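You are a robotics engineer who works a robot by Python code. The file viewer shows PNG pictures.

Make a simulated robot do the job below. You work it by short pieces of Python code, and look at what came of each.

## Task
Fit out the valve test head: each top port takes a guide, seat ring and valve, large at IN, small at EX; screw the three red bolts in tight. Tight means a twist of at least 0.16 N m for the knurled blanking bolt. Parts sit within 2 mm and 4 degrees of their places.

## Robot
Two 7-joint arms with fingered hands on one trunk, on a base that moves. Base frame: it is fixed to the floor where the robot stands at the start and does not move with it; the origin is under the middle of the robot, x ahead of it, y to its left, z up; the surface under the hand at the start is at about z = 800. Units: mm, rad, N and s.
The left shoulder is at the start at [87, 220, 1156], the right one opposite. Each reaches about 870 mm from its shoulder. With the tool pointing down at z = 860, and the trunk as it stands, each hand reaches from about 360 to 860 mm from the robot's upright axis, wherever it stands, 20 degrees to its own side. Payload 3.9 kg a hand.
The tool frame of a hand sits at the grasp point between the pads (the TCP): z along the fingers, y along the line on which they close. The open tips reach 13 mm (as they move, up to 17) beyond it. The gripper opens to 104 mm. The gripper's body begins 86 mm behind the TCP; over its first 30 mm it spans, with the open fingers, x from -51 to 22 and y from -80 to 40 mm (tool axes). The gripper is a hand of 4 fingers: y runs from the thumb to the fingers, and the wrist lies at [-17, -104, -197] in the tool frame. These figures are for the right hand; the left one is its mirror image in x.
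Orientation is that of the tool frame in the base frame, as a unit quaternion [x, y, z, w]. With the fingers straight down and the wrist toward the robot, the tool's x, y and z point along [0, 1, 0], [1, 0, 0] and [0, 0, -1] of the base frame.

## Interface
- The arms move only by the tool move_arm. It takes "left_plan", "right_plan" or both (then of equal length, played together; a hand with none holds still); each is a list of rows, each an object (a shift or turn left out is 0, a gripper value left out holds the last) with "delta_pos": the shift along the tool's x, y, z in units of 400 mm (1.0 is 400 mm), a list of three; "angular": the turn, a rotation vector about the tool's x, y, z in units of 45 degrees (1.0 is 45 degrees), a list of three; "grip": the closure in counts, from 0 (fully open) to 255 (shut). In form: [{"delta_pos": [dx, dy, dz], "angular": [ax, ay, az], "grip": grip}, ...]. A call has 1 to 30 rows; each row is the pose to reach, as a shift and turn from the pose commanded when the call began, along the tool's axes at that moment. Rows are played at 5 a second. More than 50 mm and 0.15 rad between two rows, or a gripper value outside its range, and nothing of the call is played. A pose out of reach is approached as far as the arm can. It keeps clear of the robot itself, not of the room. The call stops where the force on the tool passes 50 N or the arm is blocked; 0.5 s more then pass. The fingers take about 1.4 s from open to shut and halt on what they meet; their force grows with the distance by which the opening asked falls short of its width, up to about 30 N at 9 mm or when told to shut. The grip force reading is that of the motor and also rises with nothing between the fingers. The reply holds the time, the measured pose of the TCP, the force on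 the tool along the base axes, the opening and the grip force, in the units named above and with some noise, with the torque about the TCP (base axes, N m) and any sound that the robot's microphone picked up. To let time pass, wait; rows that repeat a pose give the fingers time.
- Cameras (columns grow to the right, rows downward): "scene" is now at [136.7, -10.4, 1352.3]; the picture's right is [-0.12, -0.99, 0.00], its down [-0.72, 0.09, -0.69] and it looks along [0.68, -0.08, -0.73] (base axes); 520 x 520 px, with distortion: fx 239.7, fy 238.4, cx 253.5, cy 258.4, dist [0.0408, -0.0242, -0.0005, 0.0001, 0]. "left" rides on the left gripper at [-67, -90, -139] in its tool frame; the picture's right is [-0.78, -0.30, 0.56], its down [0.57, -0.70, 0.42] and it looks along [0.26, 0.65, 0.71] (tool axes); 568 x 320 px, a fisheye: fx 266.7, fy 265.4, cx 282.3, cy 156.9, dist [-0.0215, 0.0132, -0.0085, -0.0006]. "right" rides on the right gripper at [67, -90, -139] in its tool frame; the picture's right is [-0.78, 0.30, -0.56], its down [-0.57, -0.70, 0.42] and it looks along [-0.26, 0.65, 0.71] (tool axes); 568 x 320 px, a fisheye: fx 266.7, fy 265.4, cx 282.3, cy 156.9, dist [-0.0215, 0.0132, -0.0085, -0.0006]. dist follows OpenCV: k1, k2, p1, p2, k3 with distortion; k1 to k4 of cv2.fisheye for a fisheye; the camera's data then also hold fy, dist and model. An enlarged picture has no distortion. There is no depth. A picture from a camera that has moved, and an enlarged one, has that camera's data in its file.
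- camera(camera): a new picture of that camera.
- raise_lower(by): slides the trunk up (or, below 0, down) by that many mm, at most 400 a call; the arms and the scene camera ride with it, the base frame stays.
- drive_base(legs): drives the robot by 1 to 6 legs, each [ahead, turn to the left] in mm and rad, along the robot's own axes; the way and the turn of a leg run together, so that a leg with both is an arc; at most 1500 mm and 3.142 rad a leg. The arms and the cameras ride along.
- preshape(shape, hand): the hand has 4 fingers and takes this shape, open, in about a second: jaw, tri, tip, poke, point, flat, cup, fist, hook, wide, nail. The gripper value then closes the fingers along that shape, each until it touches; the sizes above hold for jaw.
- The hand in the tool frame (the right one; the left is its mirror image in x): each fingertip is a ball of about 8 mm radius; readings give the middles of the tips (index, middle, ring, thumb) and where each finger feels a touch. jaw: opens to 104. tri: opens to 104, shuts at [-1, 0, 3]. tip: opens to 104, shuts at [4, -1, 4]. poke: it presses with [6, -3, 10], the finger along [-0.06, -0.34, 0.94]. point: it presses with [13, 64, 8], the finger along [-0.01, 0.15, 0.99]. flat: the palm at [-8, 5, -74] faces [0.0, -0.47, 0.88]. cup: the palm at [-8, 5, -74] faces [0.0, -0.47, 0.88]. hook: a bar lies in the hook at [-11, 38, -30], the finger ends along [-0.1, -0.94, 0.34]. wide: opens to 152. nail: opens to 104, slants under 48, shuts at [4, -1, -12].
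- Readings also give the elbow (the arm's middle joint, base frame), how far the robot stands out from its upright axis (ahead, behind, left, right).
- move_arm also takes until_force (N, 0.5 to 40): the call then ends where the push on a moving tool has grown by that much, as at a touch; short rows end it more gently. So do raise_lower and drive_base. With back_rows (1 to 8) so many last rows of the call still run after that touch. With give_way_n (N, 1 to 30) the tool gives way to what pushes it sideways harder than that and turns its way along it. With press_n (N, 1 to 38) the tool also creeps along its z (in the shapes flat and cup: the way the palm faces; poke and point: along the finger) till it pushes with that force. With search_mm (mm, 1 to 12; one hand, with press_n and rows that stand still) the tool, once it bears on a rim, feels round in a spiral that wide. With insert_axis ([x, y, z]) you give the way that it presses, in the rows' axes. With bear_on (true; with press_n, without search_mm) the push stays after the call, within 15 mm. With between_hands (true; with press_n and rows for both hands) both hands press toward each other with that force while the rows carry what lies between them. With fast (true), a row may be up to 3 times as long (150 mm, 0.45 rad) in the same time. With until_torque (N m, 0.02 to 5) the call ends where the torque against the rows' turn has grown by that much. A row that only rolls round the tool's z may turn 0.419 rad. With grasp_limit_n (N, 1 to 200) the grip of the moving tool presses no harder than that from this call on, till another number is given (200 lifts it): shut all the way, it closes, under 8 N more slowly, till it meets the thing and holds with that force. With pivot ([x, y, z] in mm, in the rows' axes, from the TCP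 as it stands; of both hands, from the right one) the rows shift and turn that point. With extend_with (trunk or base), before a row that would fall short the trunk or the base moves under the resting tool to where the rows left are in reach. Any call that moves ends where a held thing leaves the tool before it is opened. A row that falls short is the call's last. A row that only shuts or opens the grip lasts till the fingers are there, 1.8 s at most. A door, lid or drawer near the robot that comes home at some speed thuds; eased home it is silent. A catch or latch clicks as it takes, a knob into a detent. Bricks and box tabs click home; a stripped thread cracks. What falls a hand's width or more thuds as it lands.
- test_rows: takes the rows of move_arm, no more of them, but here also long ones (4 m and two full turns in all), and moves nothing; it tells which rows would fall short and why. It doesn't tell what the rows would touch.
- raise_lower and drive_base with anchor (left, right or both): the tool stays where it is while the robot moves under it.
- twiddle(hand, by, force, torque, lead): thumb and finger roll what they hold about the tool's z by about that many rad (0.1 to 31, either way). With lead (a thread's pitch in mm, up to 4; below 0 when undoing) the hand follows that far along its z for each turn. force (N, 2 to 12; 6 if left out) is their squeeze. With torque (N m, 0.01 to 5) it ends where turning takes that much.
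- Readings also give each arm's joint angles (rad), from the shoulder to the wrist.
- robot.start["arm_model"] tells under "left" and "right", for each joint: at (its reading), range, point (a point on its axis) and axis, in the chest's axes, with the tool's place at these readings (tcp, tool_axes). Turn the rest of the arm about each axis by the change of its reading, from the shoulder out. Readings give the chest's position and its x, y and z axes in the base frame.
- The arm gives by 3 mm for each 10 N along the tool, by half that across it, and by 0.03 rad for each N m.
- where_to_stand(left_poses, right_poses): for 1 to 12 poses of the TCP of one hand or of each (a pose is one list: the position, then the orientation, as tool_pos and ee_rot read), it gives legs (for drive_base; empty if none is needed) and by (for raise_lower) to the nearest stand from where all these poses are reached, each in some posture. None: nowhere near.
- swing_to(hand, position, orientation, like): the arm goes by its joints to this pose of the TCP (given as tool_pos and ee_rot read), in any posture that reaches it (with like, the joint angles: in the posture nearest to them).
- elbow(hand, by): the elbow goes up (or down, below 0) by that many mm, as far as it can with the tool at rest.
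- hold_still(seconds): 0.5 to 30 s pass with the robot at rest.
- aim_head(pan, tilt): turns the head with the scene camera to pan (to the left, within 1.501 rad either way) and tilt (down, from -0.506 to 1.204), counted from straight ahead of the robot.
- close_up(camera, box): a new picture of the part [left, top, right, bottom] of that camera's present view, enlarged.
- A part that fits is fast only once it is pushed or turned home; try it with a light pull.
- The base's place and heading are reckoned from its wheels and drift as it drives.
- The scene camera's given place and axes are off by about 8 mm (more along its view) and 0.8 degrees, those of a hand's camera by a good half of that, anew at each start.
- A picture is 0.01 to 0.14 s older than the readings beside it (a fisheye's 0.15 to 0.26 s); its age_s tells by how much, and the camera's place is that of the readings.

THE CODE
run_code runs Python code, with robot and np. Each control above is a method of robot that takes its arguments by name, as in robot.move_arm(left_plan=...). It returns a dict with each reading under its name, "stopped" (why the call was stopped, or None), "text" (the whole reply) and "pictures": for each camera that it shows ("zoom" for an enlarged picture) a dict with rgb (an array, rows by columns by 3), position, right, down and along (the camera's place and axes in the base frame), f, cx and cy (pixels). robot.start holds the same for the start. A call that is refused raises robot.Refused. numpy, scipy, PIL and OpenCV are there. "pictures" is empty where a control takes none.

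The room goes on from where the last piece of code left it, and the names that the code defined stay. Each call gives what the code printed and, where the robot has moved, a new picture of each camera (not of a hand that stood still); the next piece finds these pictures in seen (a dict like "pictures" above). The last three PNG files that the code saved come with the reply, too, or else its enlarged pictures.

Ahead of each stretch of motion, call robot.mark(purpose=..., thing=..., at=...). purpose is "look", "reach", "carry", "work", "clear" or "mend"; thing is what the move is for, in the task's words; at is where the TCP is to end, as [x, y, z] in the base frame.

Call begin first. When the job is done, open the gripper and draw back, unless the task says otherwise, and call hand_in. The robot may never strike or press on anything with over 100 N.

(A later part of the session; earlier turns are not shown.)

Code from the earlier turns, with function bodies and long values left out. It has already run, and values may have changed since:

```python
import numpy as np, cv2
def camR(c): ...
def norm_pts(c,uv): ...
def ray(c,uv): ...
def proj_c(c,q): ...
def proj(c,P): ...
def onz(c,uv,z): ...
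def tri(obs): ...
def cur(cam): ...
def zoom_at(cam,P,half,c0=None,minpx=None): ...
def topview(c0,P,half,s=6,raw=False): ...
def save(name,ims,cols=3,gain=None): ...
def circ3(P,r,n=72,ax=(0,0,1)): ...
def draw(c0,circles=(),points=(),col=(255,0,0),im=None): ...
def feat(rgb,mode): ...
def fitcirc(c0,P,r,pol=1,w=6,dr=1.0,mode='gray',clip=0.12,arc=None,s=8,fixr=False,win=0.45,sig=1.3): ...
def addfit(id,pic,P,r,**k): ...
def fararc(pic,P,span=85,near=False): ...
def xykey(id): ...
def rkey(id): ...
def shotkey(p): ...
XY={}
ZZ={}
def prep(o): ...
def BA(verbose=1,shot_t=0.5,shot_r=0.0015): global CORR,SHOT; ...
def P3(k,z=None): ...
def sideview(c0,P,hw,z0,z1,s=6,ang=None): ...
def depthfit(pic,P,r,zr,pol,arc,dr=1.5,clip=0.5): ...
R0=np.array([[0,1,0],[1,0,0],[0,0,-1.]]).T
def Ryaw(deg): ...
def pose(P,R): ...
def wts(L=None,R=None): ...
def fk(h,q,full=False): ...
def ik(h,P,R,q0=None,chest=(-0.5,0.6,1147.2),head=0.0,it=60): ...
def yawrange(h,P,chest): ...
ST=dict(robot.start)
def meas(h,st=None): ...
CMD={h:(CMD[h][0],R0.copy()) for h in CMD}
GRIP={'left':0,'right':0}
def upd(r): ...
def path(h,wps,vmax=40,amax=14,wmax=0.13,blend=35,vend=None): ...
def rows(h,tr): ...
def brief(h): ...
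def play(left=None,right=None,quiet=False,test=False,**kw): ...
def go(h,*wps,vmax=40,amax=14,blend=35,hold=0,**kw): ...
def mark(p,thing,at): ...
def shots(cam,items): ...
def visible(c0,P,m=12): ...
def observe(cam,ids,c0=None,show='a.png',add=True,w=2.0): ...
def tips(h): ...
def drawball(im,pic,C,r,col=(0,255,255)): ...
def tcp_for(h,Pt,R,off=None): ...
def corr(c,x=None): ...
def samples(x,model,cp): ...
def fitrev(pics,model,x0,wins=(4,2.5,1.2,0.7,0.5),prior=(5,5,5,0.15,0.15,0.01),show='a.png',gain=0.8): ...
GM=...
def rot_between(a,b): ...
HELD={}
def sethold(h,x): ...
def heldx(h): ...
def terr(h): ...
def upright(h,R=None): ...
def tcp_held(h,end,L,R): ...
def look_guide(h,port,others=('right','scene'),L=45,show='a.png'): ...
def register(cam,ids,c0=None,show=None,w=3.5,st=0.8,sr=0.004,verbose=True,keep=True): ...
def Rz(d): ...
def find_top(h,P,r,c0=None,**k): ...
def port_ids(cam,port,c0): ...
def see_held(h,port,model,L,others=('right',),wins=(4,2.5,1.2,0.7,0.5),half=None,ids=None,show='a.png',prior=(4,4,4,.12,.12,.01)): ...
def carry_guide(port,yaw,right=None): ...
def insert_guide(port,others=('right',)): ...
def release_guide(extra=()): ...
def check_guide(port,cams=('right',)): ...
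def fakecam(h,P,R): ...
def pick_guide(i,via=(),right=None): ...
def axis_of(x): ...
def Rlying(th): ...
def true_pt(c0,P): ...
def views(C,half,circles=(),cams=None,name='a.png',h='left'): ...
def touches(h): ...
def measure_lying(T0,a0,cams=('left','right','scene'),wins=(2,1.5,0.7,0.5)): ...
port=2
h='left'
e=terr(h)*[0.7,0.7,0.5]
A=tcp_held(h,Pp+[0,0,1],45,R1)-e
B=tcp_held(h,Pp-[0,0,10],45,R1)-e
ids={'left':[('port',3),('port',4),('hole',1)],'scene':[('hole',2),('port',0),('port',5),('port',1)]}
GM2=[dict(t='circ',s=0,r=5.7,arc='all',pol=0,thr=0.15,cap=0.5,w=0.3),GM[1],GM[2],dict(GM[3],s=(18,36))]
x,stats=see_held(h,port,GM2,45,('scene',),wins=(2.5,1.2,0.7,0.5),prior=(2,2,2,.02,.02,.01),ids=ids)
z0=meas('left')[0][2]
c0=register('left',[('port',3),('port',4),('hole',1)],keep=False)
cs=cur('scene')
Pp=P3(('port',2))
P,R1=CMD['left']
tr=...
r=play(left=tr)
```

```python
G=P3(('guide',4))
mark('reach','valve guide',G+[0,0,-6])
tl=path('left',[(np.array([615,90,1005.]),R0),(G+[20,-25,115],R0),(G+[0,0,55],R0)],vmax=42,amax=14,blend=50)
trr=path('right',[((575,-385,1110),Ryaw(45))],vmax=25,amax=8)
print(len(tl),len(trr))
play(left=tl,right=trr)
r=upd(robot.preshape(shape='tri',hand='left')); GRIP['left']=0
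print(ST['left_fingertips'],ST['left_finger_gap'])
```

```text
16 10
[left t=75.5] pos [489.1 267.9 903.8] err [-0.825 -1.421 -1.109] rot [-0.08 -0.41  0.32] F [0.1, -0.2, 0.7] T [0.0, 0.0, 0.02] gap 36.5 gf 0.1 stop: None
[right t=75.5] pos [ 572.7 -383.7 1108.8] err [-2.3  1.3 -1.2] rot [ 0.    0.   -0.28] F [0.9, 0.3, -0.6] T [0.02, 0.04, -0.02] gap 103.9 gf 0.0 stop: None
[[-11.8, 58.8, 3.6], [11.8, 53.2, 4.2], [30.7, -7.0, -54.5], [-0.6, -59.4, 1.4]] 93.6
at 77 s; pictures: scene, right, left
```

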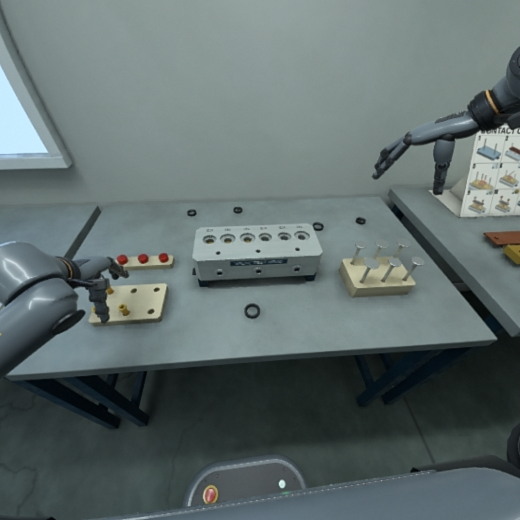

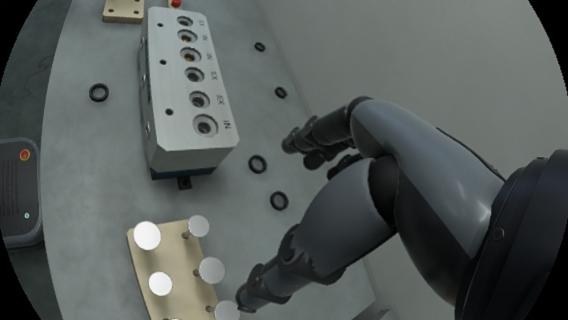

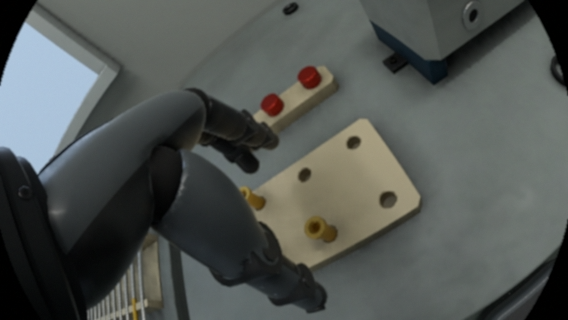

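```python
go('left',(G+[0,-1,24],R0,160),vmax=12,amax=8,hold=5)
print(ST['left_fingertips'],ST['left_finger_gap'])
c0=cur('left'); f=find_top('left',G,5.7,c0,pol=1,w=4,dr=0.3,clip=0.2); print(f['P']-G,f['r'],f['n'])
tp=tips('left'); z=zoom_at('left',G+[0,0,15],45,c0); im=draw(z,[(f['P'],9.5)])
for k in (0,1,3): drawball(im,z,tp[k],8)
save('b.png',[im],gain=0.7)
cr=register('right',[('port',2),('port',3),('port',4),('port',5),('hole',1),('hole',2)],w=5)
fs=observe('right',[('ring',0),('ring',1),('ring',2),('ring',3),('ring',4),('ringb',3),('ringb',4),('ringb',0),('valve',0),('valve',1),('valve',3),('valve',4)],cr,w=3)
cs=register('scene',[('port',3),('port',4),('port',5),('hole',0),('hole',1),('hole',2)])
fs=observe('scene',[('ring',5),('ringb',5),('ring',1),('ring',0),('bolt',0),('bolt',1),('bolt',2)],cs,w=10,show='c.png')
```

```text
[left t=80.7] pos [488.5 268.4 873. ] err [-1.425  0.079 -0.909] rot [ 0.   -0.49  0.32] F [-0.5, -0.6, 0.0] T [0.01, 0.0, -0.01] gap 37.8 gf 0.1 stop: None
[[-8.8, 26.0, 4.2], [11.3, 26.8, 3.2], [30.7, -7.0, -54.5], [0.5, -27.3, 2.5]] 37.8
[1.405 0.752 0.   ] 5.383848565773654 48
 reg right [ 0.08 -0.   -0.03] [ 0.  -0.1 -0.2] {'p2': 0.1, 'p3': 0.3, 'p4': 0.2, 'p5': 0.1, 'h1': 0.5, 'h2': 0.2}
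right ('ring', 0) d [ 0.29 -0.15] dr 0.07 n 72
right ('ring', 1) d [1.07 1.99] dr -0.15 n 62
right ('ring', 2) d [0.84 1.31] dr -0.05 n 69
right ('ring', 3) d [0.11 0.54] dr 0.01 n 72
right ('ring', 4) d [-0.    0.67] dr 0.04 n 72
right ('ringb', 3) d [0.26 0.6 ] dr -0.03 n 71
right ('ringb', 4) d [0.18 0.69] dr -0.05 n 71
right ('ringb', 0) d [0.31 0.09] dr 0.1 n 72
right ('valve', 0) d [0.06 0.05] dr -0.11 n 72
right ('valve', 1) d [0.2  0.16] dr -0.21 n 70
right ('valve', 3) d [ 0.32 -0.11] dr -0.29 n 72
right ('valve', 4) d [0.2  0.03] dr -0.21 n 72
 reg scene [ 0.05  0.01 -0.08] [-0.   0.1 -0.1] {'p3': 0.5, 'p4': 0.2, 'p5': 0.7, 'h0': 0.3, 'h1': 0.5, 'h2': 0.5}
scene ('ring', 5) d [ 5.62 -6.53] dr -0.15 n 70
scene ('ringb', 5) d [ 5.01 -6.16] dr 0.01 n 69
scene ('ring', 1) d [-0.07  0.  ] dr -0.1 n 68
scene ('ring', 0) d [-0.17  0.08] dr 0.04 n 72
scene ('bolt', 0) d [-0.61 -0.32] dr 0.08 n 57
scene ('bolt', 1) d [-0.43 -0.22] dr 0.05 n 53
scene ('bolt', 2) d [-0.5  -0.32] dr 0.07 n 53
at 81 s; pictures: scene, left, b.png, a.png, c.png
```

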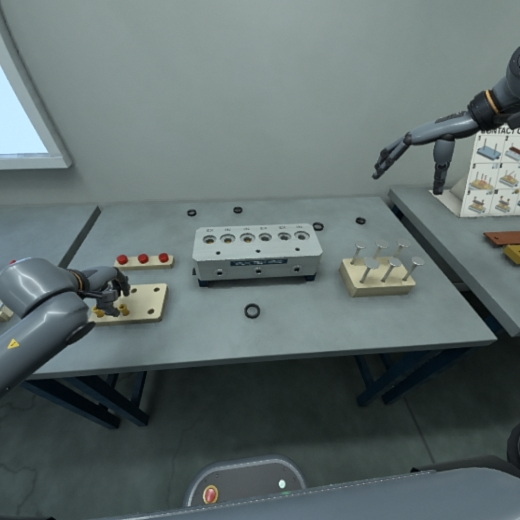

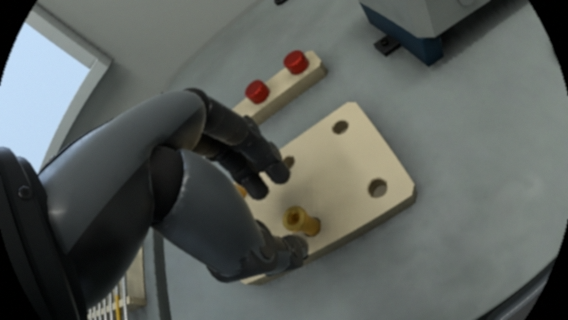

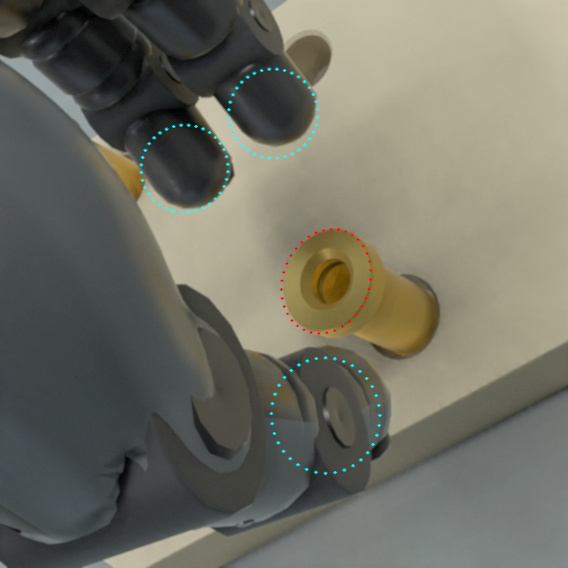

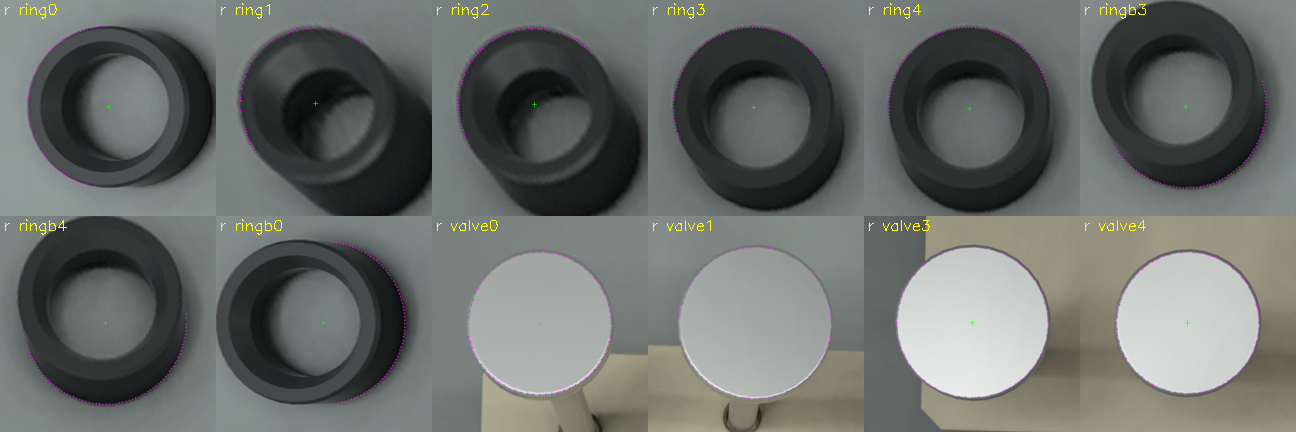

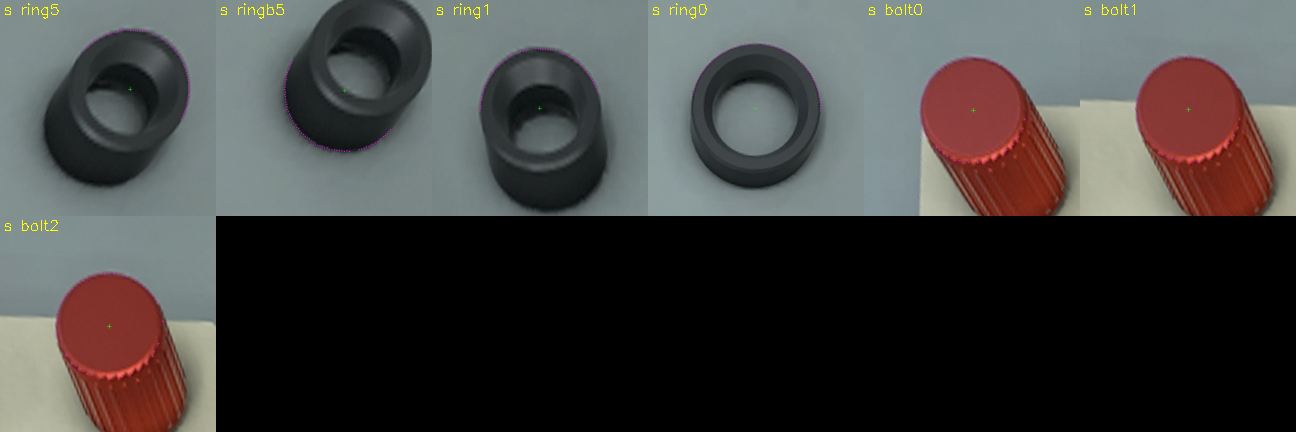

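```python
BA(1,shot_t=0.7,shot_r=0.003)
HT=dict(top=np.array([1.5,0.5,-6.5]),ax=np.array([0,0,1.]))
G=f['P']; tgt=G-R0@HT['top']; P=tgt-terr('left')*[1,1,0.5]
tr=path('left',[(P,R0,172)],vmax=15,amax=9)
r=play(left=tr+[(P,R0,185),(P,R0,255),(P,R0,255),(P,R0,255)],grasp_limit_n=10)
print(tgt,ST['left_fingertips'],r.get('left_touch'))
c0=cur('left'); tp=tips('left'); z=zoom_at('left',G,35,c0); im=draw(z,[(G,9.5)])
for k in (0,1,3): drawball(im,z,tp[k],8)
save('a.png',[im],gain=0.7)
```

```text
cost 144.7 nobs 277
scene [ 1.008  0.276 -0.896] [-5.636 -0.163 -6.532] sd [0.075 0.099 0.094] [1.084 0.886 1.605]
left [0.026 0.4   0.091] [ 1.306 -0.485  8.575] sd [0.083 0.085 0.087] [0.565 0.817 0.772]
right [-0.013 -0.168  0.194] [ 0.453 -2.779  1.744] sd [0.089 0.084 0.089] [0.763 0.639 1.029]
{'bolt': (837.52, 0.54), 'guide': (850.76, 0.51), 'hole': (919.07, 0.44), 'port': (920.15, 0.44), 'ring': (809.3, 0.52), 'ringb': (800.79, 0.52), 'valve': (920.87, 0.51)}
{('bolt', ''): 13.11, ('guide', ''): 9.33, ('hole', ''): 5.96, ('port', 'EX'): 19.19, ('port', 'IN'): 22.17, ('ring', 'EX'): 17.63, ('ring', 'IN'): 20.88, ('ringb', 'EX'): 17.74, ('ringb', 'IN'): 20.93, ('valve', 'EX'): 14.6, ('valve', 'IN'): 17.59}
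  bad scene ('ring', 0) [ 0.356 -0.163  0.235] -0.13
  bad left ('hole', 0) [0.109 0.021 0.021] -0.42
[left t=84.4] pos [493.1 267.7 843.1] err [ 0.845 -0.795 -0.764] rot [ 0.   -0.32  0.32] F [-1.0, -0.7, -0.2] T [-0.02, -0.01, 0.02] gap 6.0 gf 10.3 stop: None
[490.83  268.573 843.409] [[-7.7, 9.2, 4.2], [11.0, 9.8, 3.1], [30.5, -5.6, -60.9], [-0.2, -11.8, 2.1]] [[-2.3, 5.8, 2.1], [6.5, 4.6, 2.8], None, [0.9, -6.6, 3.0]]
at 84 s; pictures: scene, left, a.png
```

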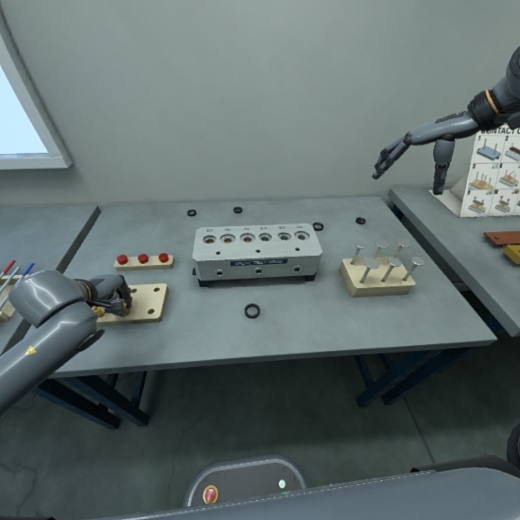

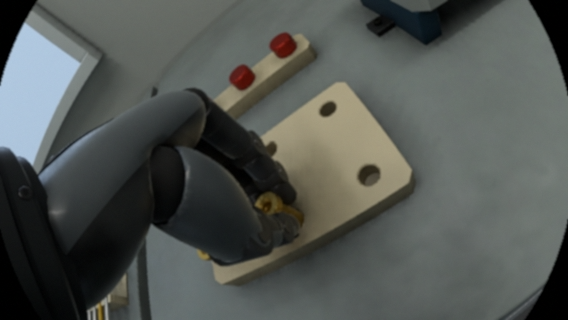

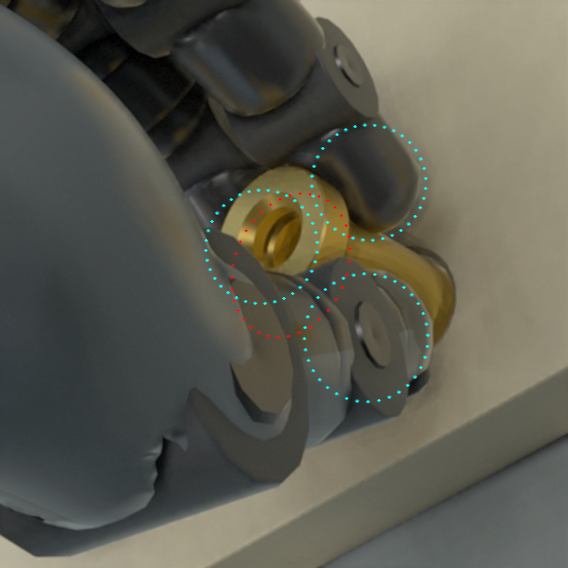

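```python
RT=R0.copy()
HELD['left']=dict(top=np.array([1.5,1.0,-8.0]),ax=np.array([0,0,1.]))
def port_ids(cam,port,c0):
    if cam=='left': cand=[('port',j) for j in (port+1,port+2) if j<6]+[('hole',j) for j in range(3) if -150<XY['hole',j][1]-XY['port',port][1]<40]+([('ring',4),('ring',5),('valve',0)] if port>=4 else [])
    else: cand=[('port',j) for j in range(6) if j!=port and j>port-3]+[('hole',j) for j in (1,2)]+[('ring',3),('valve',0)]
    return [k for k in cand if visible(c0,P3(k),15)]
def carry_guide(port,yaw,Rb):
    h='left'; R=Rz(yaw)@Rb; Pp=P3(('port',port)); Pn=CMD[h][0]
    hov=tcp_held(h,Pp+[0,0,12],45,R)
    mark('carry','valve guide',tcp_held(h,Pp-[0,0,27],45,R))
    d=hov-Pn; d[2]=0; u=d/np.linalg.norm(d)
    tr=path(h,[(np.r_[Pn[:2],965],),(np.r_[Pn[:2]+u[:2]*70,hov[2]+20],),(hov-u*25+[0,0,16],R),(hov,R)],vmax=42,amax=9,blend=45)
    r=play(left=tr+[tr[-1]]*5); print(r.get('left_touch'))
    assert ST['left_finger_gap']>3 and not ST['stopped']
    x,stats=see_held(h,port,GM,45); sethold(h,x); return x
x=carry_guide(3,-10,RT)
```

```text
[left t=89.1] pos [ 638.8 -103.1  969.6] err [ 0.952 -1.316  0.447] rot [ 0.32 -0.03  0.02] F [-0.1, 0.2, -0.6] T [0.01, 0.01, 0.0] gap 5.8 gf 9.8 stop: None
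[[-4.0, 5.7, 2.9], [8.4, 5.3, 3.4], None, [1.1, -5.1, 1.9]]
 reg left [-0.12 -0.    0.02] [ 0.4 -2.   1.4] {'p4': 1.1, 'p5': 0.9, 'h1': 0.7, 'h2': 3.9}
 reg right [-0.02  0.03 -0.04] [ 0.3  0.1 -0.2] {'p1': 1.1, 'p2': 0.8, 'p4': 0.1, 'p5': 0.1, 'h1': 0.3, 'h2': 0.1, 'r3': 0.4, 'v0': 0.1}
 part [ 641.263 -101.141  978.098   -0.091   -0.026   -0.   ] moved [ 1.218  0.655  0.498 -0.091 -0.026] ['58/98', '82/98'] end-port [-1.92  -1.803 13.146]
held {'top': array([ 2.357,  2.085, -8.498]), 'ax': array([-0.041, -0.085,  0.996])}
at 89 s; pictures: scene, left, a.png
```

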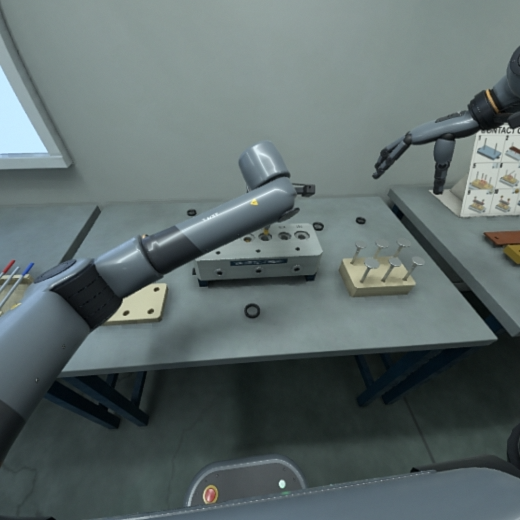

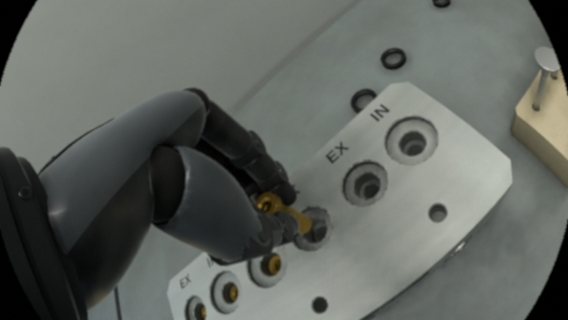

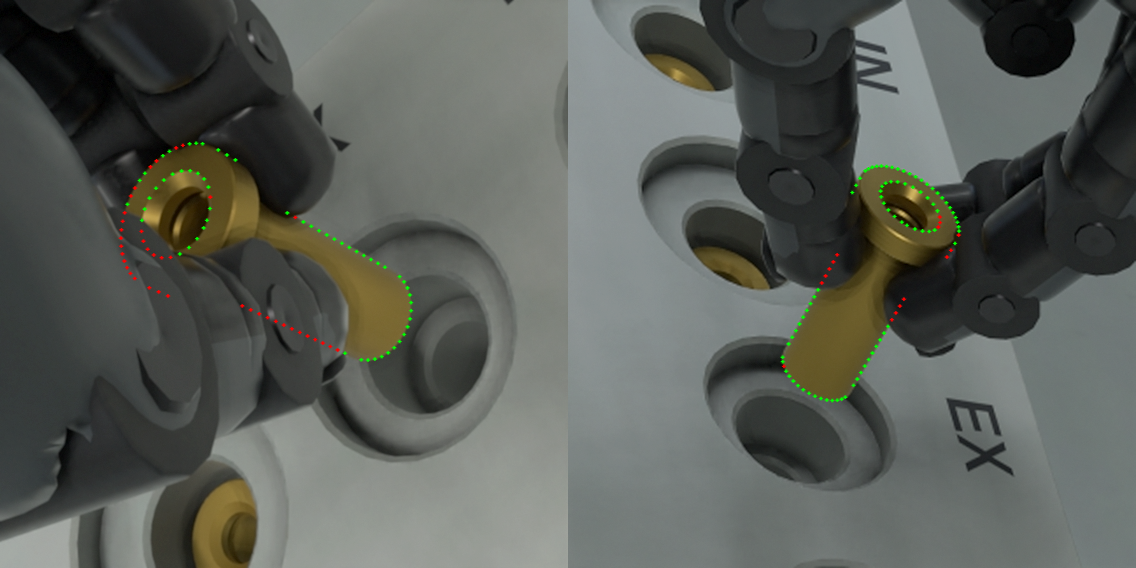

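```python
def insert_guide(port,others=('right',)):
    h='left'; R1=upright(h); Pp=P3(('port',port)); e=terr(h)*[0.6,0.6,0.5]
    A=tcp_held(h,Pp+[0,0,2],45,R1)-e; B=tcp_held(h,Pp-[0,0,10],45,R1)-e
    go(h,(A,R1),(B,R1),vmax=12,amax=8,blend=6,hold=4)
    x,stats=see_held(h,port,GM,45,others,wins=(2.5,1.2,0.7,0.5),prior=(2,2,2,.03,.03,.01))
    end=x[:3]+axis_of(x)*45; d=Pp-end; P,R1=CMD[h]; z0=meas(h)[0][2]
    assert np.hypot(*d[:2])<3.2
    D=26.5-d[2]
    tr=[(P+[d[0],d[1],-dz],R1,255) for dz in D*np.array([.13,.33,.53,.7,.85,1])]
    r=play(left=tr+[tr[-1]],until_force=4)
    dep=d[2]+z0-meas(h)[0][2]; print('end depth',dep,r.get('left_touch'))
    return r,dep
r,dep=insert_guide(3)
if dep>24.3:
    release_guide(); check_guide(3)
```

```text
[left t=90.8] pos [ 636.  -102.6  945.1] err [-0.844 -1.169 -1.096] rot [-0.05 -0.04  0.01] F [1.0, -0.3, -0.5] T [-0.04, 0.0, -0.04] gap 5.8 gf 9.8 stop: None
 reg left [ 0.02  0.02 -0.03] [ 0.1 -0.2  0.7] {'p4': 0.3, 'p5': 0.1, 'h2': 0.4}
 reg right [-0.04  0.04 -0.03] [ 0.2  0.  -0.1] {'p4': 0.2, 'p5': 0.2, 'h1': 0.3, 'h2': 0.2, 'r3': 0.2, 'v0': 0.2}
 part [ 639.3   -100.501  954.655   -0.002   -0.01     0.   ] moved [ 1.622  0.36   0.821 -0.002 -0.01 ] ['50/98', '82/98'] end-port [  0.116  -0.453 -10.496]
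[left t=92.4] pos [ 637.3 -102.4  929.7] err [ 0.572 -1.422 -0.492] rot [ 0.03 -0.12  0.01] F [1.2, -0.7, 1.2] T [0.01, 0.0, 0.01] gap 5.7 gf 10.1 stop: None
end depth 25.896084786591473 [[-3.4, 5.6, 2.6], [8.5, 6.5, 3.3], None, [0.2, -6.6, 3.6]]
[left t=95.0] pos [ 637.  -100.7  971.1] err [ 0.272  0.278 -1.092] rot [-0.05 -0.04  0.01] F [0.3, 0.0, 0.0] T [-0.02, -0.02, 0.06] gap 32.9 gf 0.0 stop: None
at 95 s; pictures: scene, left, a.png, b.png
```

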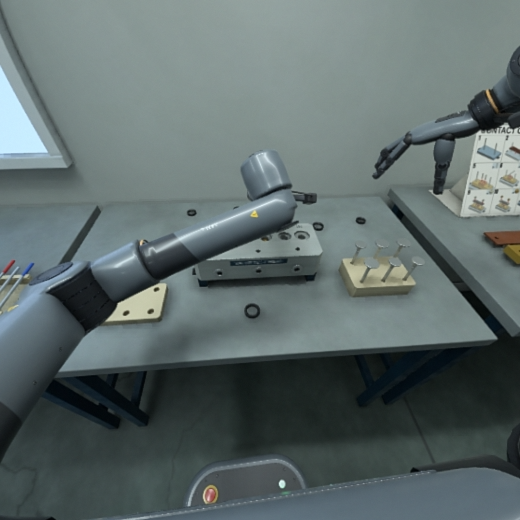

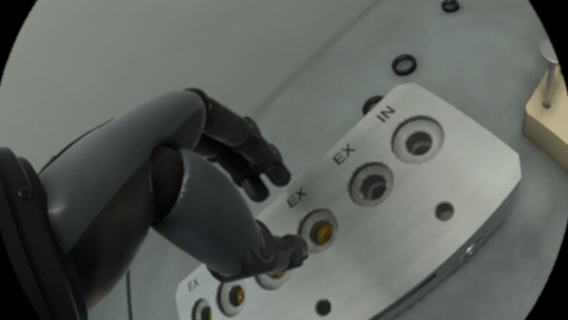

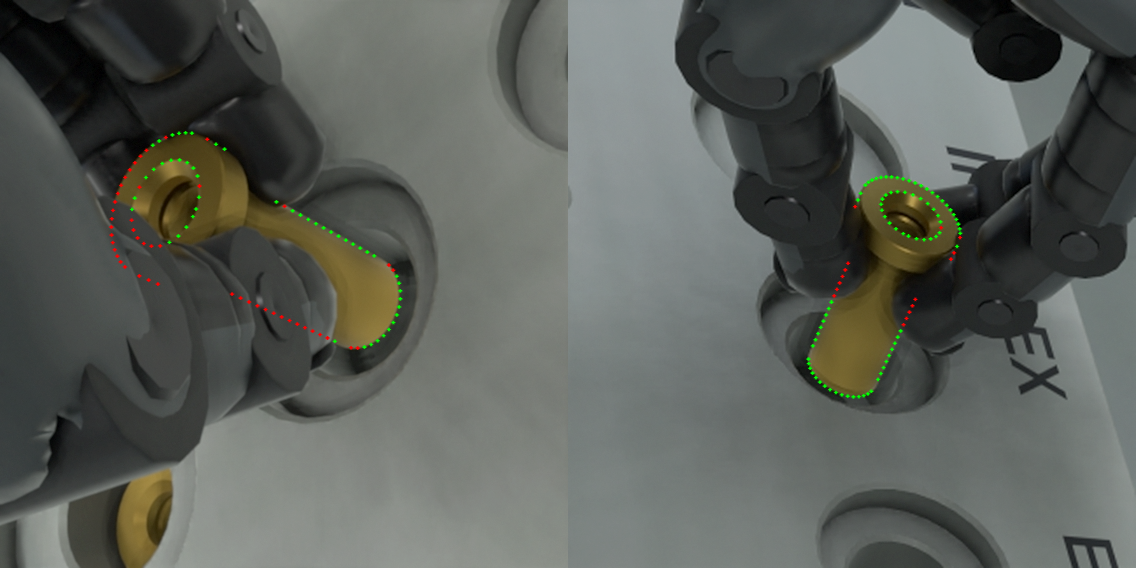

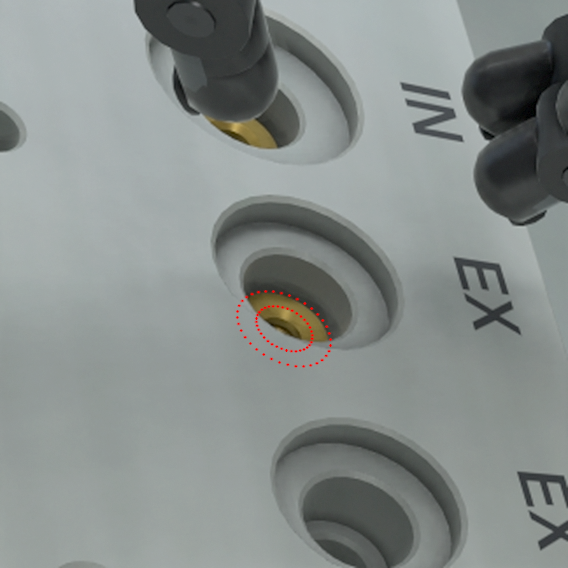

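```python
HT=dict(top=np.array([2.0,1.2,-8.5]),ax=np.array([-0.02,-0.07,0.997])); HT['ax']/=np.linalg.norm(HT['ax'])
RT=rot_between(R0@HT['ax'],np.array([0,0,-1.]))@R0
def pick_guide(i,via=()):
    h='left'; G=P3(('guide',i)); tgt=G+[0,0,1.0]-RT@HT['top']
    mark('reach','valve guide',tgt)
    tr=path(h,list(via)+[(tgt+[0,0,75],RT,168),(tgt+[0,0,32],RT,168)],vmax=44,amax=14,blend=45)
    play(left=tr+[tr[-1]]*4)
    c0=cur(h); f=find_top(h,G,5.7,c0,pol=1,w=4,dr=0.2,clip=0.2)
    d=f['P']-G; print('guide seen',d,f['r'],f['n'])
    assert f['n']>30 and np.linalg.norm(d)<4.5
    tgt=tgt+d; P=tgt-terr(h)*[0.7,0.7,0.5]
    tr=path(h,[(P,RT,174)],vmax=15,amax=9)
    r=play(left=tr+[(P,RT,186),(P,RT,255),(P,RT,255)],grasp_limit_n=10)
    t=r.get('left_touch'); print('tgt',tgt,t)
    assert 3<ST['left_finger_gap']<12 and all(t[k] is not None for k in (0,1,3))
    HELD[h]=dict(HT)
pick_guide(0,via=[(np.array([615,-40,992.]),None,168),(np.array([590,170,985.]),RT,168)])
x=carry_guide(4,-15,RT)
```

```text
[left t=98.9] pos [563.3 324.9 875.3] err [ 0.035 -0.713  0.138] rot [-0.02 -0.04  0.08] F [0.7, 1.9, 0.2] T [0.02, -0.02, 0.01] gap 35.4 gf 0.0 stop: None
guide seen [ 0.177 -0.246  0.   ] 5.639964535988471 51
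[left t=102.5] pos [563.  326.4 842. ] err [-0.418  0.534 -1.094] rot [-0.02 -0.04  0.08] F [0.2, 0.1, 0.2] T [0.0, 0.02, -0.03] gap 6.9 gf 7.8 stop: None
tgt [563.442 325.367 843.162] [[-3.2, 5.8, 2.6], [7.1, 3.9, 3.4], None, [1.1, -6.9, 3.0]]
[left t=107.6] pos [ 636.  -157.2  968.4] err [-0.273 -0.114 -0.151] rot [ 0.21  0.05 -0.04] F [0.2, 0.1, -0.5] T [0.0, 0.01, 0.03] gap 7.0 gf 9.8 stop: None
[[-4.0, 5.1, 2.0], [7.4, 3.3, 3.4], None, [0.7, -7.1, 1.5]]
 reg left [0.05 0.02 0.08] [-1.1  0.8 -0.7] {'p5': 0.4, 'h2': 0.4, 'r4': 0.6, 'r5': 0.4, 'v0': 0.5}
 reg right [-0.06  0.06  0.02] [-0.  -0.  -0.2] {'p2': 2.7, 'p5': 0.4, 'h1': 1.2, 'h2': 0.4, 'r3': 0.3, 'v0': 0.6}
 part [ 637.473 -154.887  976.958   -0.018   -0.024    0.   ] moved [ 0.419  0.702 -0.044 -0.018 -0.024] ['62/98', '82/98'] end-port [-0.669 -0.488 11.825]
held {'top': array([ 2.786,  1.419, -8.425]), 'ax': array([-0.048, -0.081,  0.996])}
at 108 s; pictures: scene, left, a.png
```

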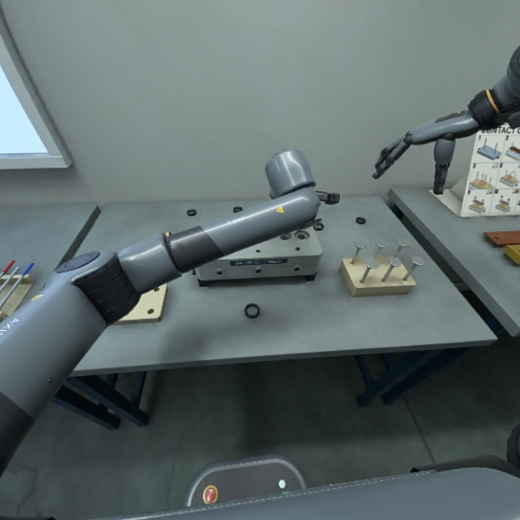

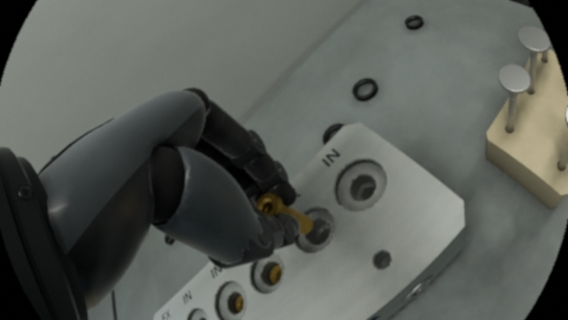

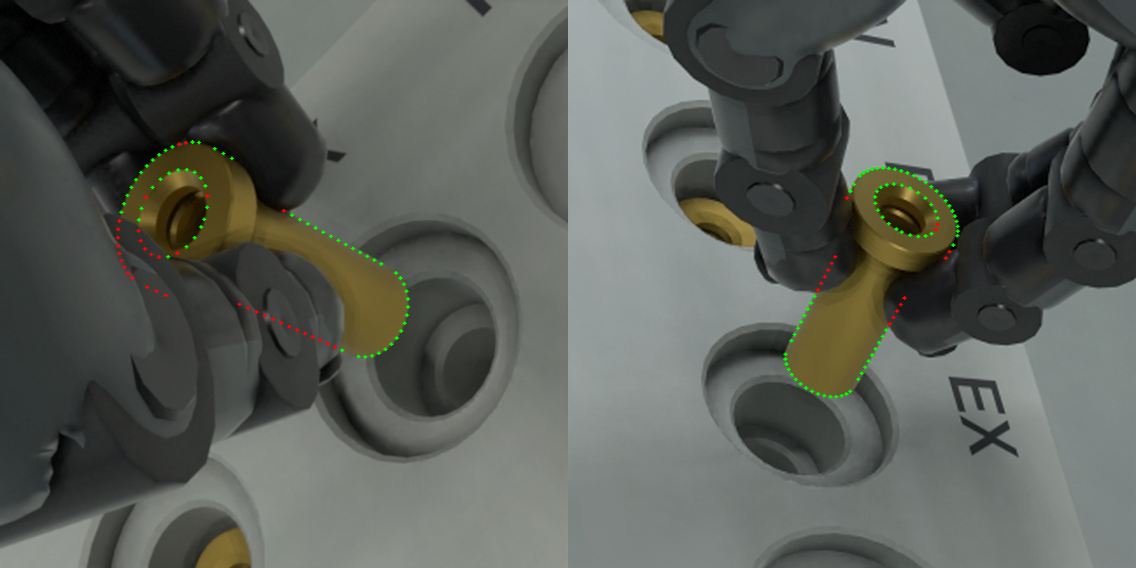

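```python
r,dep=insert_guide(4)
if dep>24.3:
    release_guide(); check_guide(4)
```

```text
[left t=109.3] pos [ 637.2 -158.   946.2] err [ 1.027 -0.486 -0.393] rot [ 0.11  0.19 -0.08] F [0.2, 0.5, -0.2] T [-0.01, -0.01, 0.0] gap 7.0 gf 9.4 stop: None
 reg left [-0.03 -0.    0.06] [-1.  -0.6  0.6] {'p5': 0.4, 'h2': 0.2, 'r4': 0.6, 'v0': 0.6}
 reg right [-0.03  0.04 -0.03] [ 0.2  0.  -0.1] {'p2': 0.1, 'p5': 0.2, 'h1': 0.4, 'h2': 0.1, 'r3': 0.3, 'v0': 0.3}
 part [ 637.787 -156.413  955.239   -0.003   -0.003   -0.   ] moved [-0.73  -0.521  0.403 -0.003 -0.003] ['54/98', '76/98'] end-port [ 0.318 -1.069 -9.914]
[left t=111.0] pos [ 636.9 -157.8  930. ] err [ 1.045 -1.355 -0.007] rot [ 0.02  0.12 -0.08] F [0.4, 0.2, 0.7] T [-0.01, 0.01, 0.0] gap 7.0 gf 10.0 stop: None
end depth 26.11363494196462 [[-3.8, 5.0, 1.5], [8.4, 5.1, 2.8], None, [1.0, -7.8, 3.2]]
[left t=113.5] pos [ 637.3 -158.   971.8] err [ 1.445 -1.555 -0.207] rot [ 0.04  0.28 -0.08] F [0.5, -0.5, 0.0] T [0.0, 0.01, -0.01] gap 33.3 gf 0.0 stop: None
at 114 s; pictures: scene, left, a.png, b.png
```

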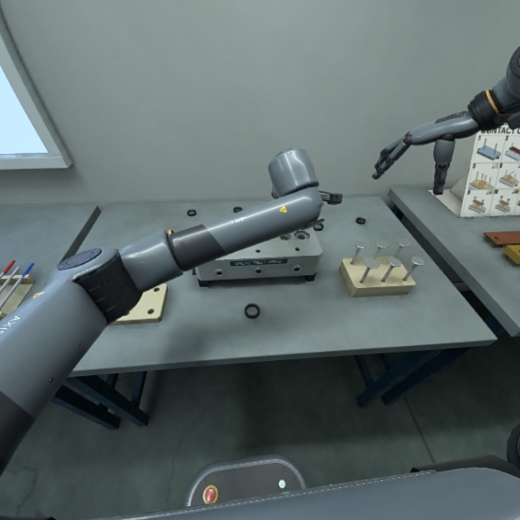

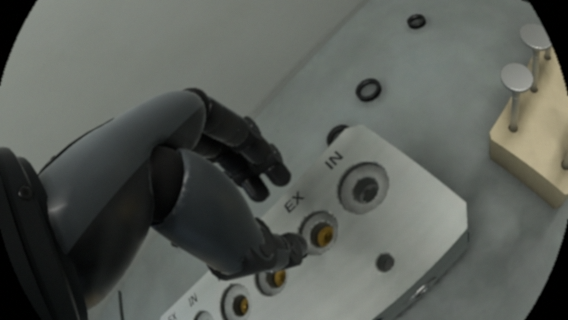

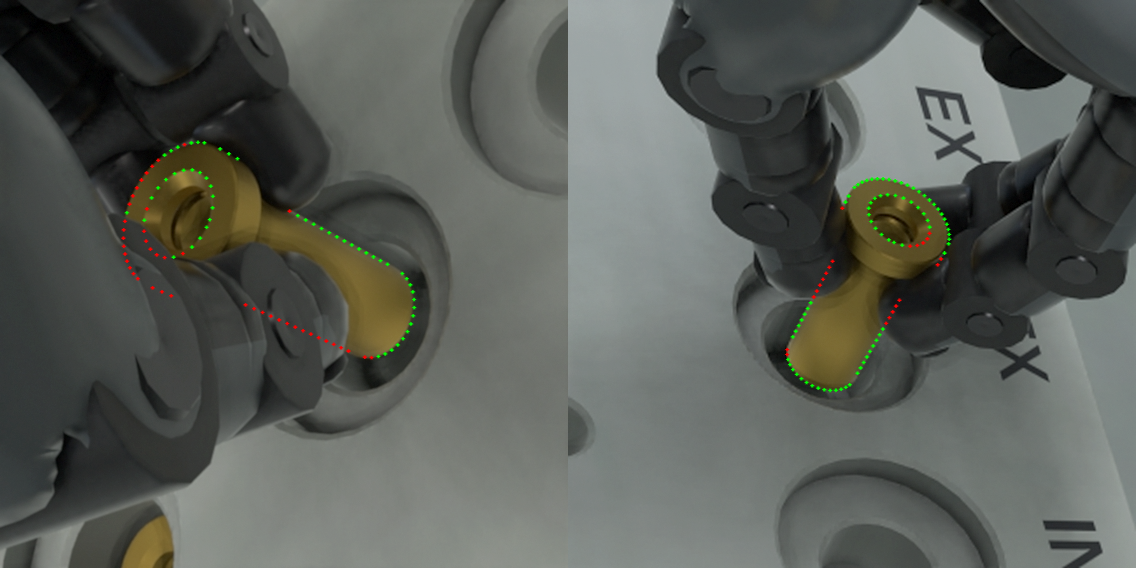

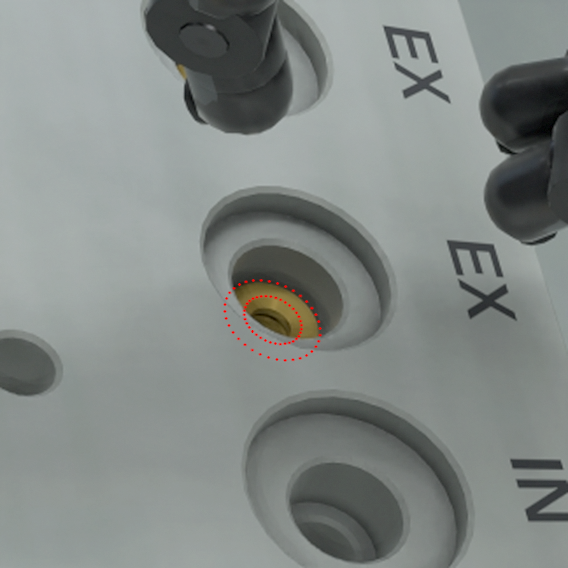

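```python
HT=dict(top=np.array([2.4,1.4,-8.5]),ax=np.array([-0.04,-0.08,0.997])); HT['ax']/=np.linalg.norm(HT['ax'])
RT=rot_between(R0@HT['ax'],np.array([0,0,-1.]))@R0
pick_guide(3,via=[(np.array([612,-95,992.]),None,168),(np.array([545,170,985.]),RT,168)])
x=carry_guide(5,-20,RT)
```

```text
[left t=117.8] pos [491.8 326.8 875.3] err [-1.552 -0.859  0.21 ] rot [-0.03 -0.12  0.08] F [-0.2, -0.1, -0.7] T [0.02, 0.0, -0.02] gap 34.2 gf 0.0 stop: None
guide seen [-1.156 -0.298  0.   ] 5.627530798392531 54
[left t=121.0] pos [492.7 326.4 843.6] err [-0.582 -1.562  0.615] rot [-0.03 -0.12  0.08] F [0.6, 0.0, 0.0] T [-0.01, -0.01, 0.02] gap 5.2 gf 7.6 stop: None
tgt [492.196 327.361 843.09 ] [[-2.8, 6.1, 1.7], [7.7, 5.9, 2.5], None, [1.5, -5.9, 1.8]]
[left t=126.5] pos [ 634.2 -207.   966.6] err [-0.148  0.138 -1.879] rot [-0.06  0.14  0.02] F [-0.1, 0.0, 0.5] T [0.02, 0.01, 0.01] gap 3.1 gf 10.7 stop: None
[[-2.4, 5.4, 3.1], [7.7, 6.5, 3.1], None, [0.4, -6.3, 1.6]]
 reg left [-0.06 -0.04  0.04] [-0.6 -1.   0.1] {'h2': 0.2, 'r4': 0.4, 'r5': 0.6, 'v0': 0.5}
 reg right [-0.04  0.03 -0.04] [ 0.2  0.1 -0.2] {'p4': 0.6, 'h1': 0.5, 'h2': 0.3, 'r3': 0.3, 'v0': 0.2}
 part [ 637.039 -203.78   975.783   -0.008   -0.001   -0.   ] moved [ 1.466  1.531  0.509 -0.008 -0.001] ['51/98', '70/98'] end-port [ 0.97   1.63  10.632]
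held {'top': array([ 4.358,  2.289, -8.862]), 'ax': array([-0.043, -0.087,  0.995])}
at 127 s; pictures: scene, left, a.png
```

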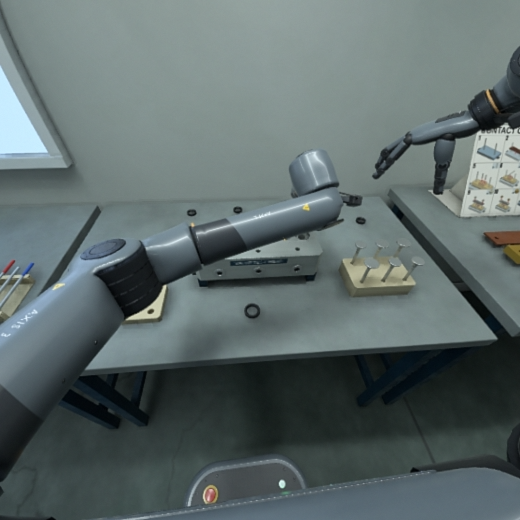

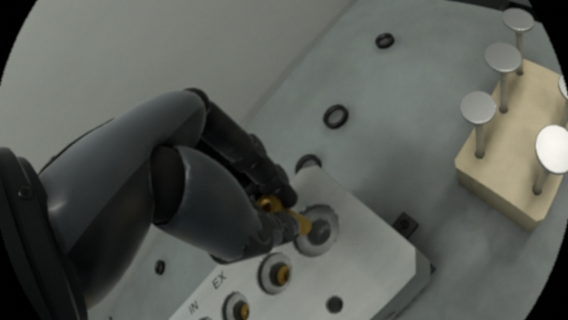

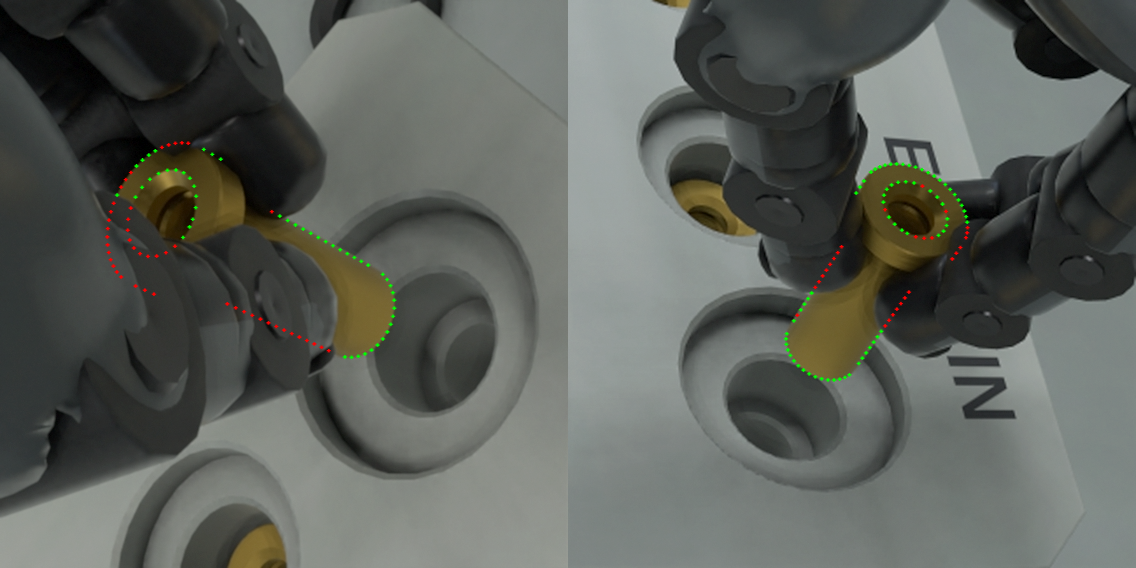

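```python
r,dep=insert_guide(5)
if dep>24.3 and ST['left_finger_gap']>1:
    release_guide(); check_guide(5)
```

```text
[left t=128.2] pos [ 632.9 -207.6  945.8] err [-0.142  1.144 -1.085] rot [-0.13  0.01  0.02] F [-0.2, -0.5, -0.1] T [-0.02, -0.02, -0.04] gap 3.1 gf 10.3 stop: None
 reg left [-0.07  0.06  0.1 ] [0.3 0.7 0.8] {'r4': 0.8, 'r5': 0.5, 'v0': 0.5}
 reg right [-0.04  0.04 -0.04] [ 0.3  0.1 -0.2] {'h1': 0.4, 'h2': 0.2, 'r3': 0.2, 'v0': 0.1}
 part [ 635.948 -205.596  954.259   -0.007    0.003   -0.   ] moved [ 0.28  -1.208 -0.748 -0.007  0.003] ['45/98', '71/98'] end-port [ -0.084  -0.023 -10.892]
[left t=129.9] pos [ 633.7 -209.3  931.1] err [ 0.575 -0.579 -0.177] rot [-0.04  0.08  0.02] F [-0.5, -1.0, -0.5] T [0.04, 0.0, 0.01] gap 3.1 gf 10.0 stop: None
end depth 25.592184804439057 [[-3.7, 5.1, 2.1], [8.4, 5.9, 3.7], None, [1.3, -5.9, 1.5]]
[left t=132.6] pos [ 632.1 -207.9  972.5] err [-1.025  0.821 -0.777] rot [-0.04  0.08  0.02] F [-0.2, 0.5, 0.5] T [0.01, -0.01, 0.0] gap 34.7 gf 0.1 stop: None
at 133 s; pictures: scene, left, a.png, b.png
```

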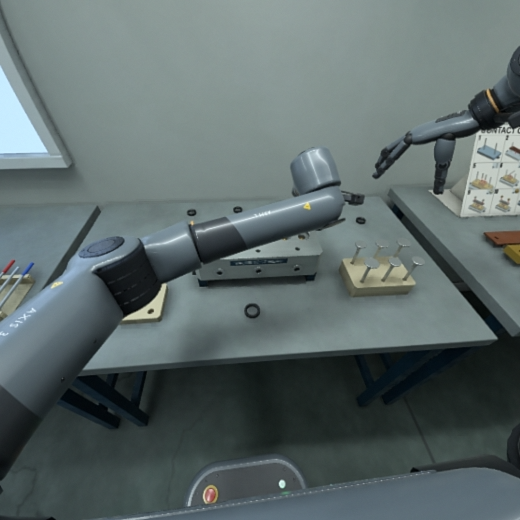

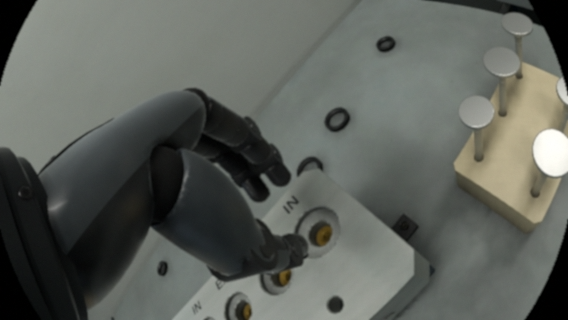

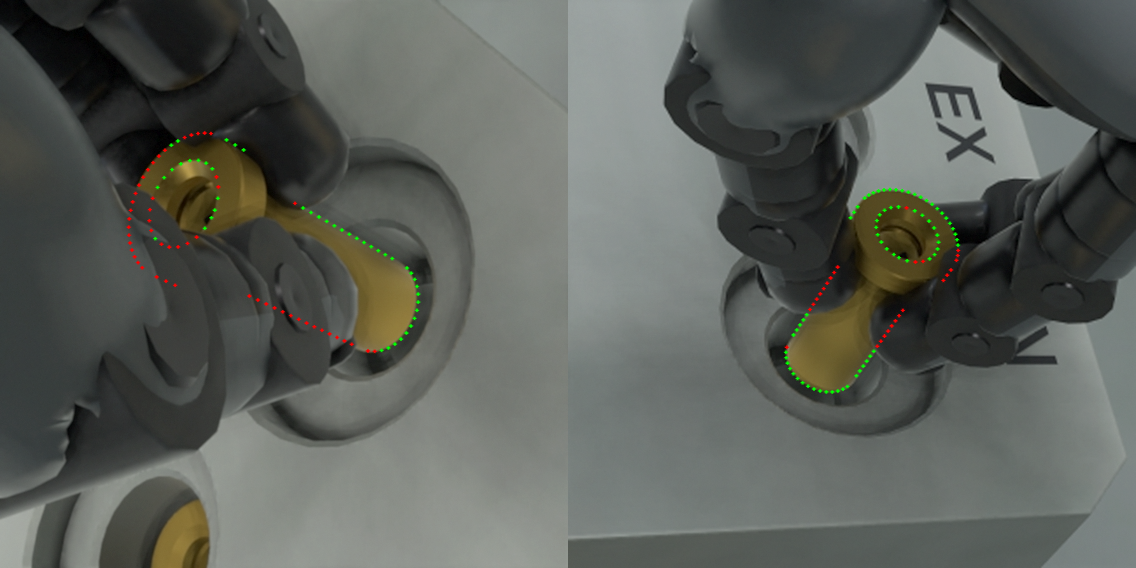

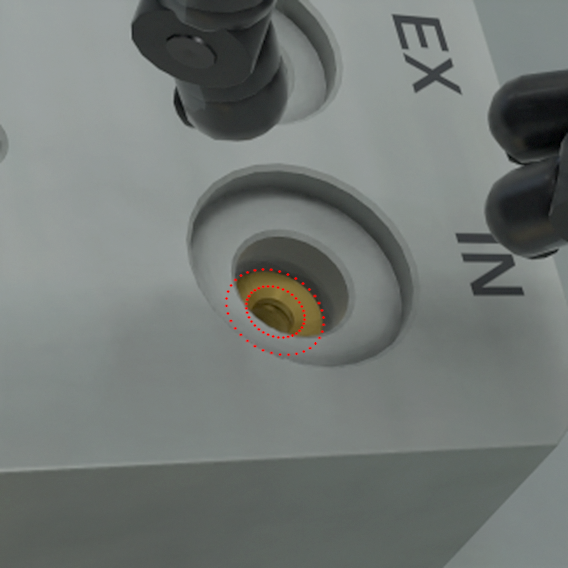

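```python
Rg=P3(('ring',0)); print(Rg,ZZ['ringb'])
mark('reach','large seat ring',Rg)
r=upd(robot.preshape(shape='nail',hand='left')); GRIP['left']=0
print(ST['left_fingertips'],ST['left_finger_gap'])
tr=path('left',[(np.array([590,-160,992.]),None,40),(np.array([470,-48,965.]),R0,125),(np.r_[Rg[:2]+[0,4],850],R0,135)],vmax=38,amax=12,blend=50)
print(play(left=tr,test=True))
play(left=tr+[tr[-1]]*4)
print(ST['left_fingertips'],ST['left_finger_gap'])
c0=cur('left'); tp=tips('left')
views(tp[[0,3]].mean(0)-[0,0,15],55,[(Rg,20.9)],cams=('left','scene','right'))
```

```text
[474.987 -47.458 809.296] 800.7866680484328
[[-11.7, 57.1, 3.2], [11.4, -3.9, -41.8], [30.1, -6.8, -54.3], [-0.1, -60.3, 1.4]] 96.8
every row is in reach
left fingertips at the last pose, as now bent (base frame): [[533.0, -56.0, 846.0], [472.0, -33.0, 894.0], [467.0, -14.0, 903.0], [415.0, -44.0, 848.0]]
[left t=137.3] pos [475.6 -45.2 850. ] err [ 0.613 -1.742  0.   ] rot [-0.16 -0.32  0.08] F [0.6, 0.0, -0.1] T [-0.02, 0.03, 0.0] gap 49.5 gf 0.1 stop: None
[[-10.2, 31.1, -10.9], [10.7, -2.7, -46.0], [30.1, -6.8, -54.3], [-1.3, -32.6, -12.3]] 49.5
at 137 s; pictures: scene, left, a.png
```

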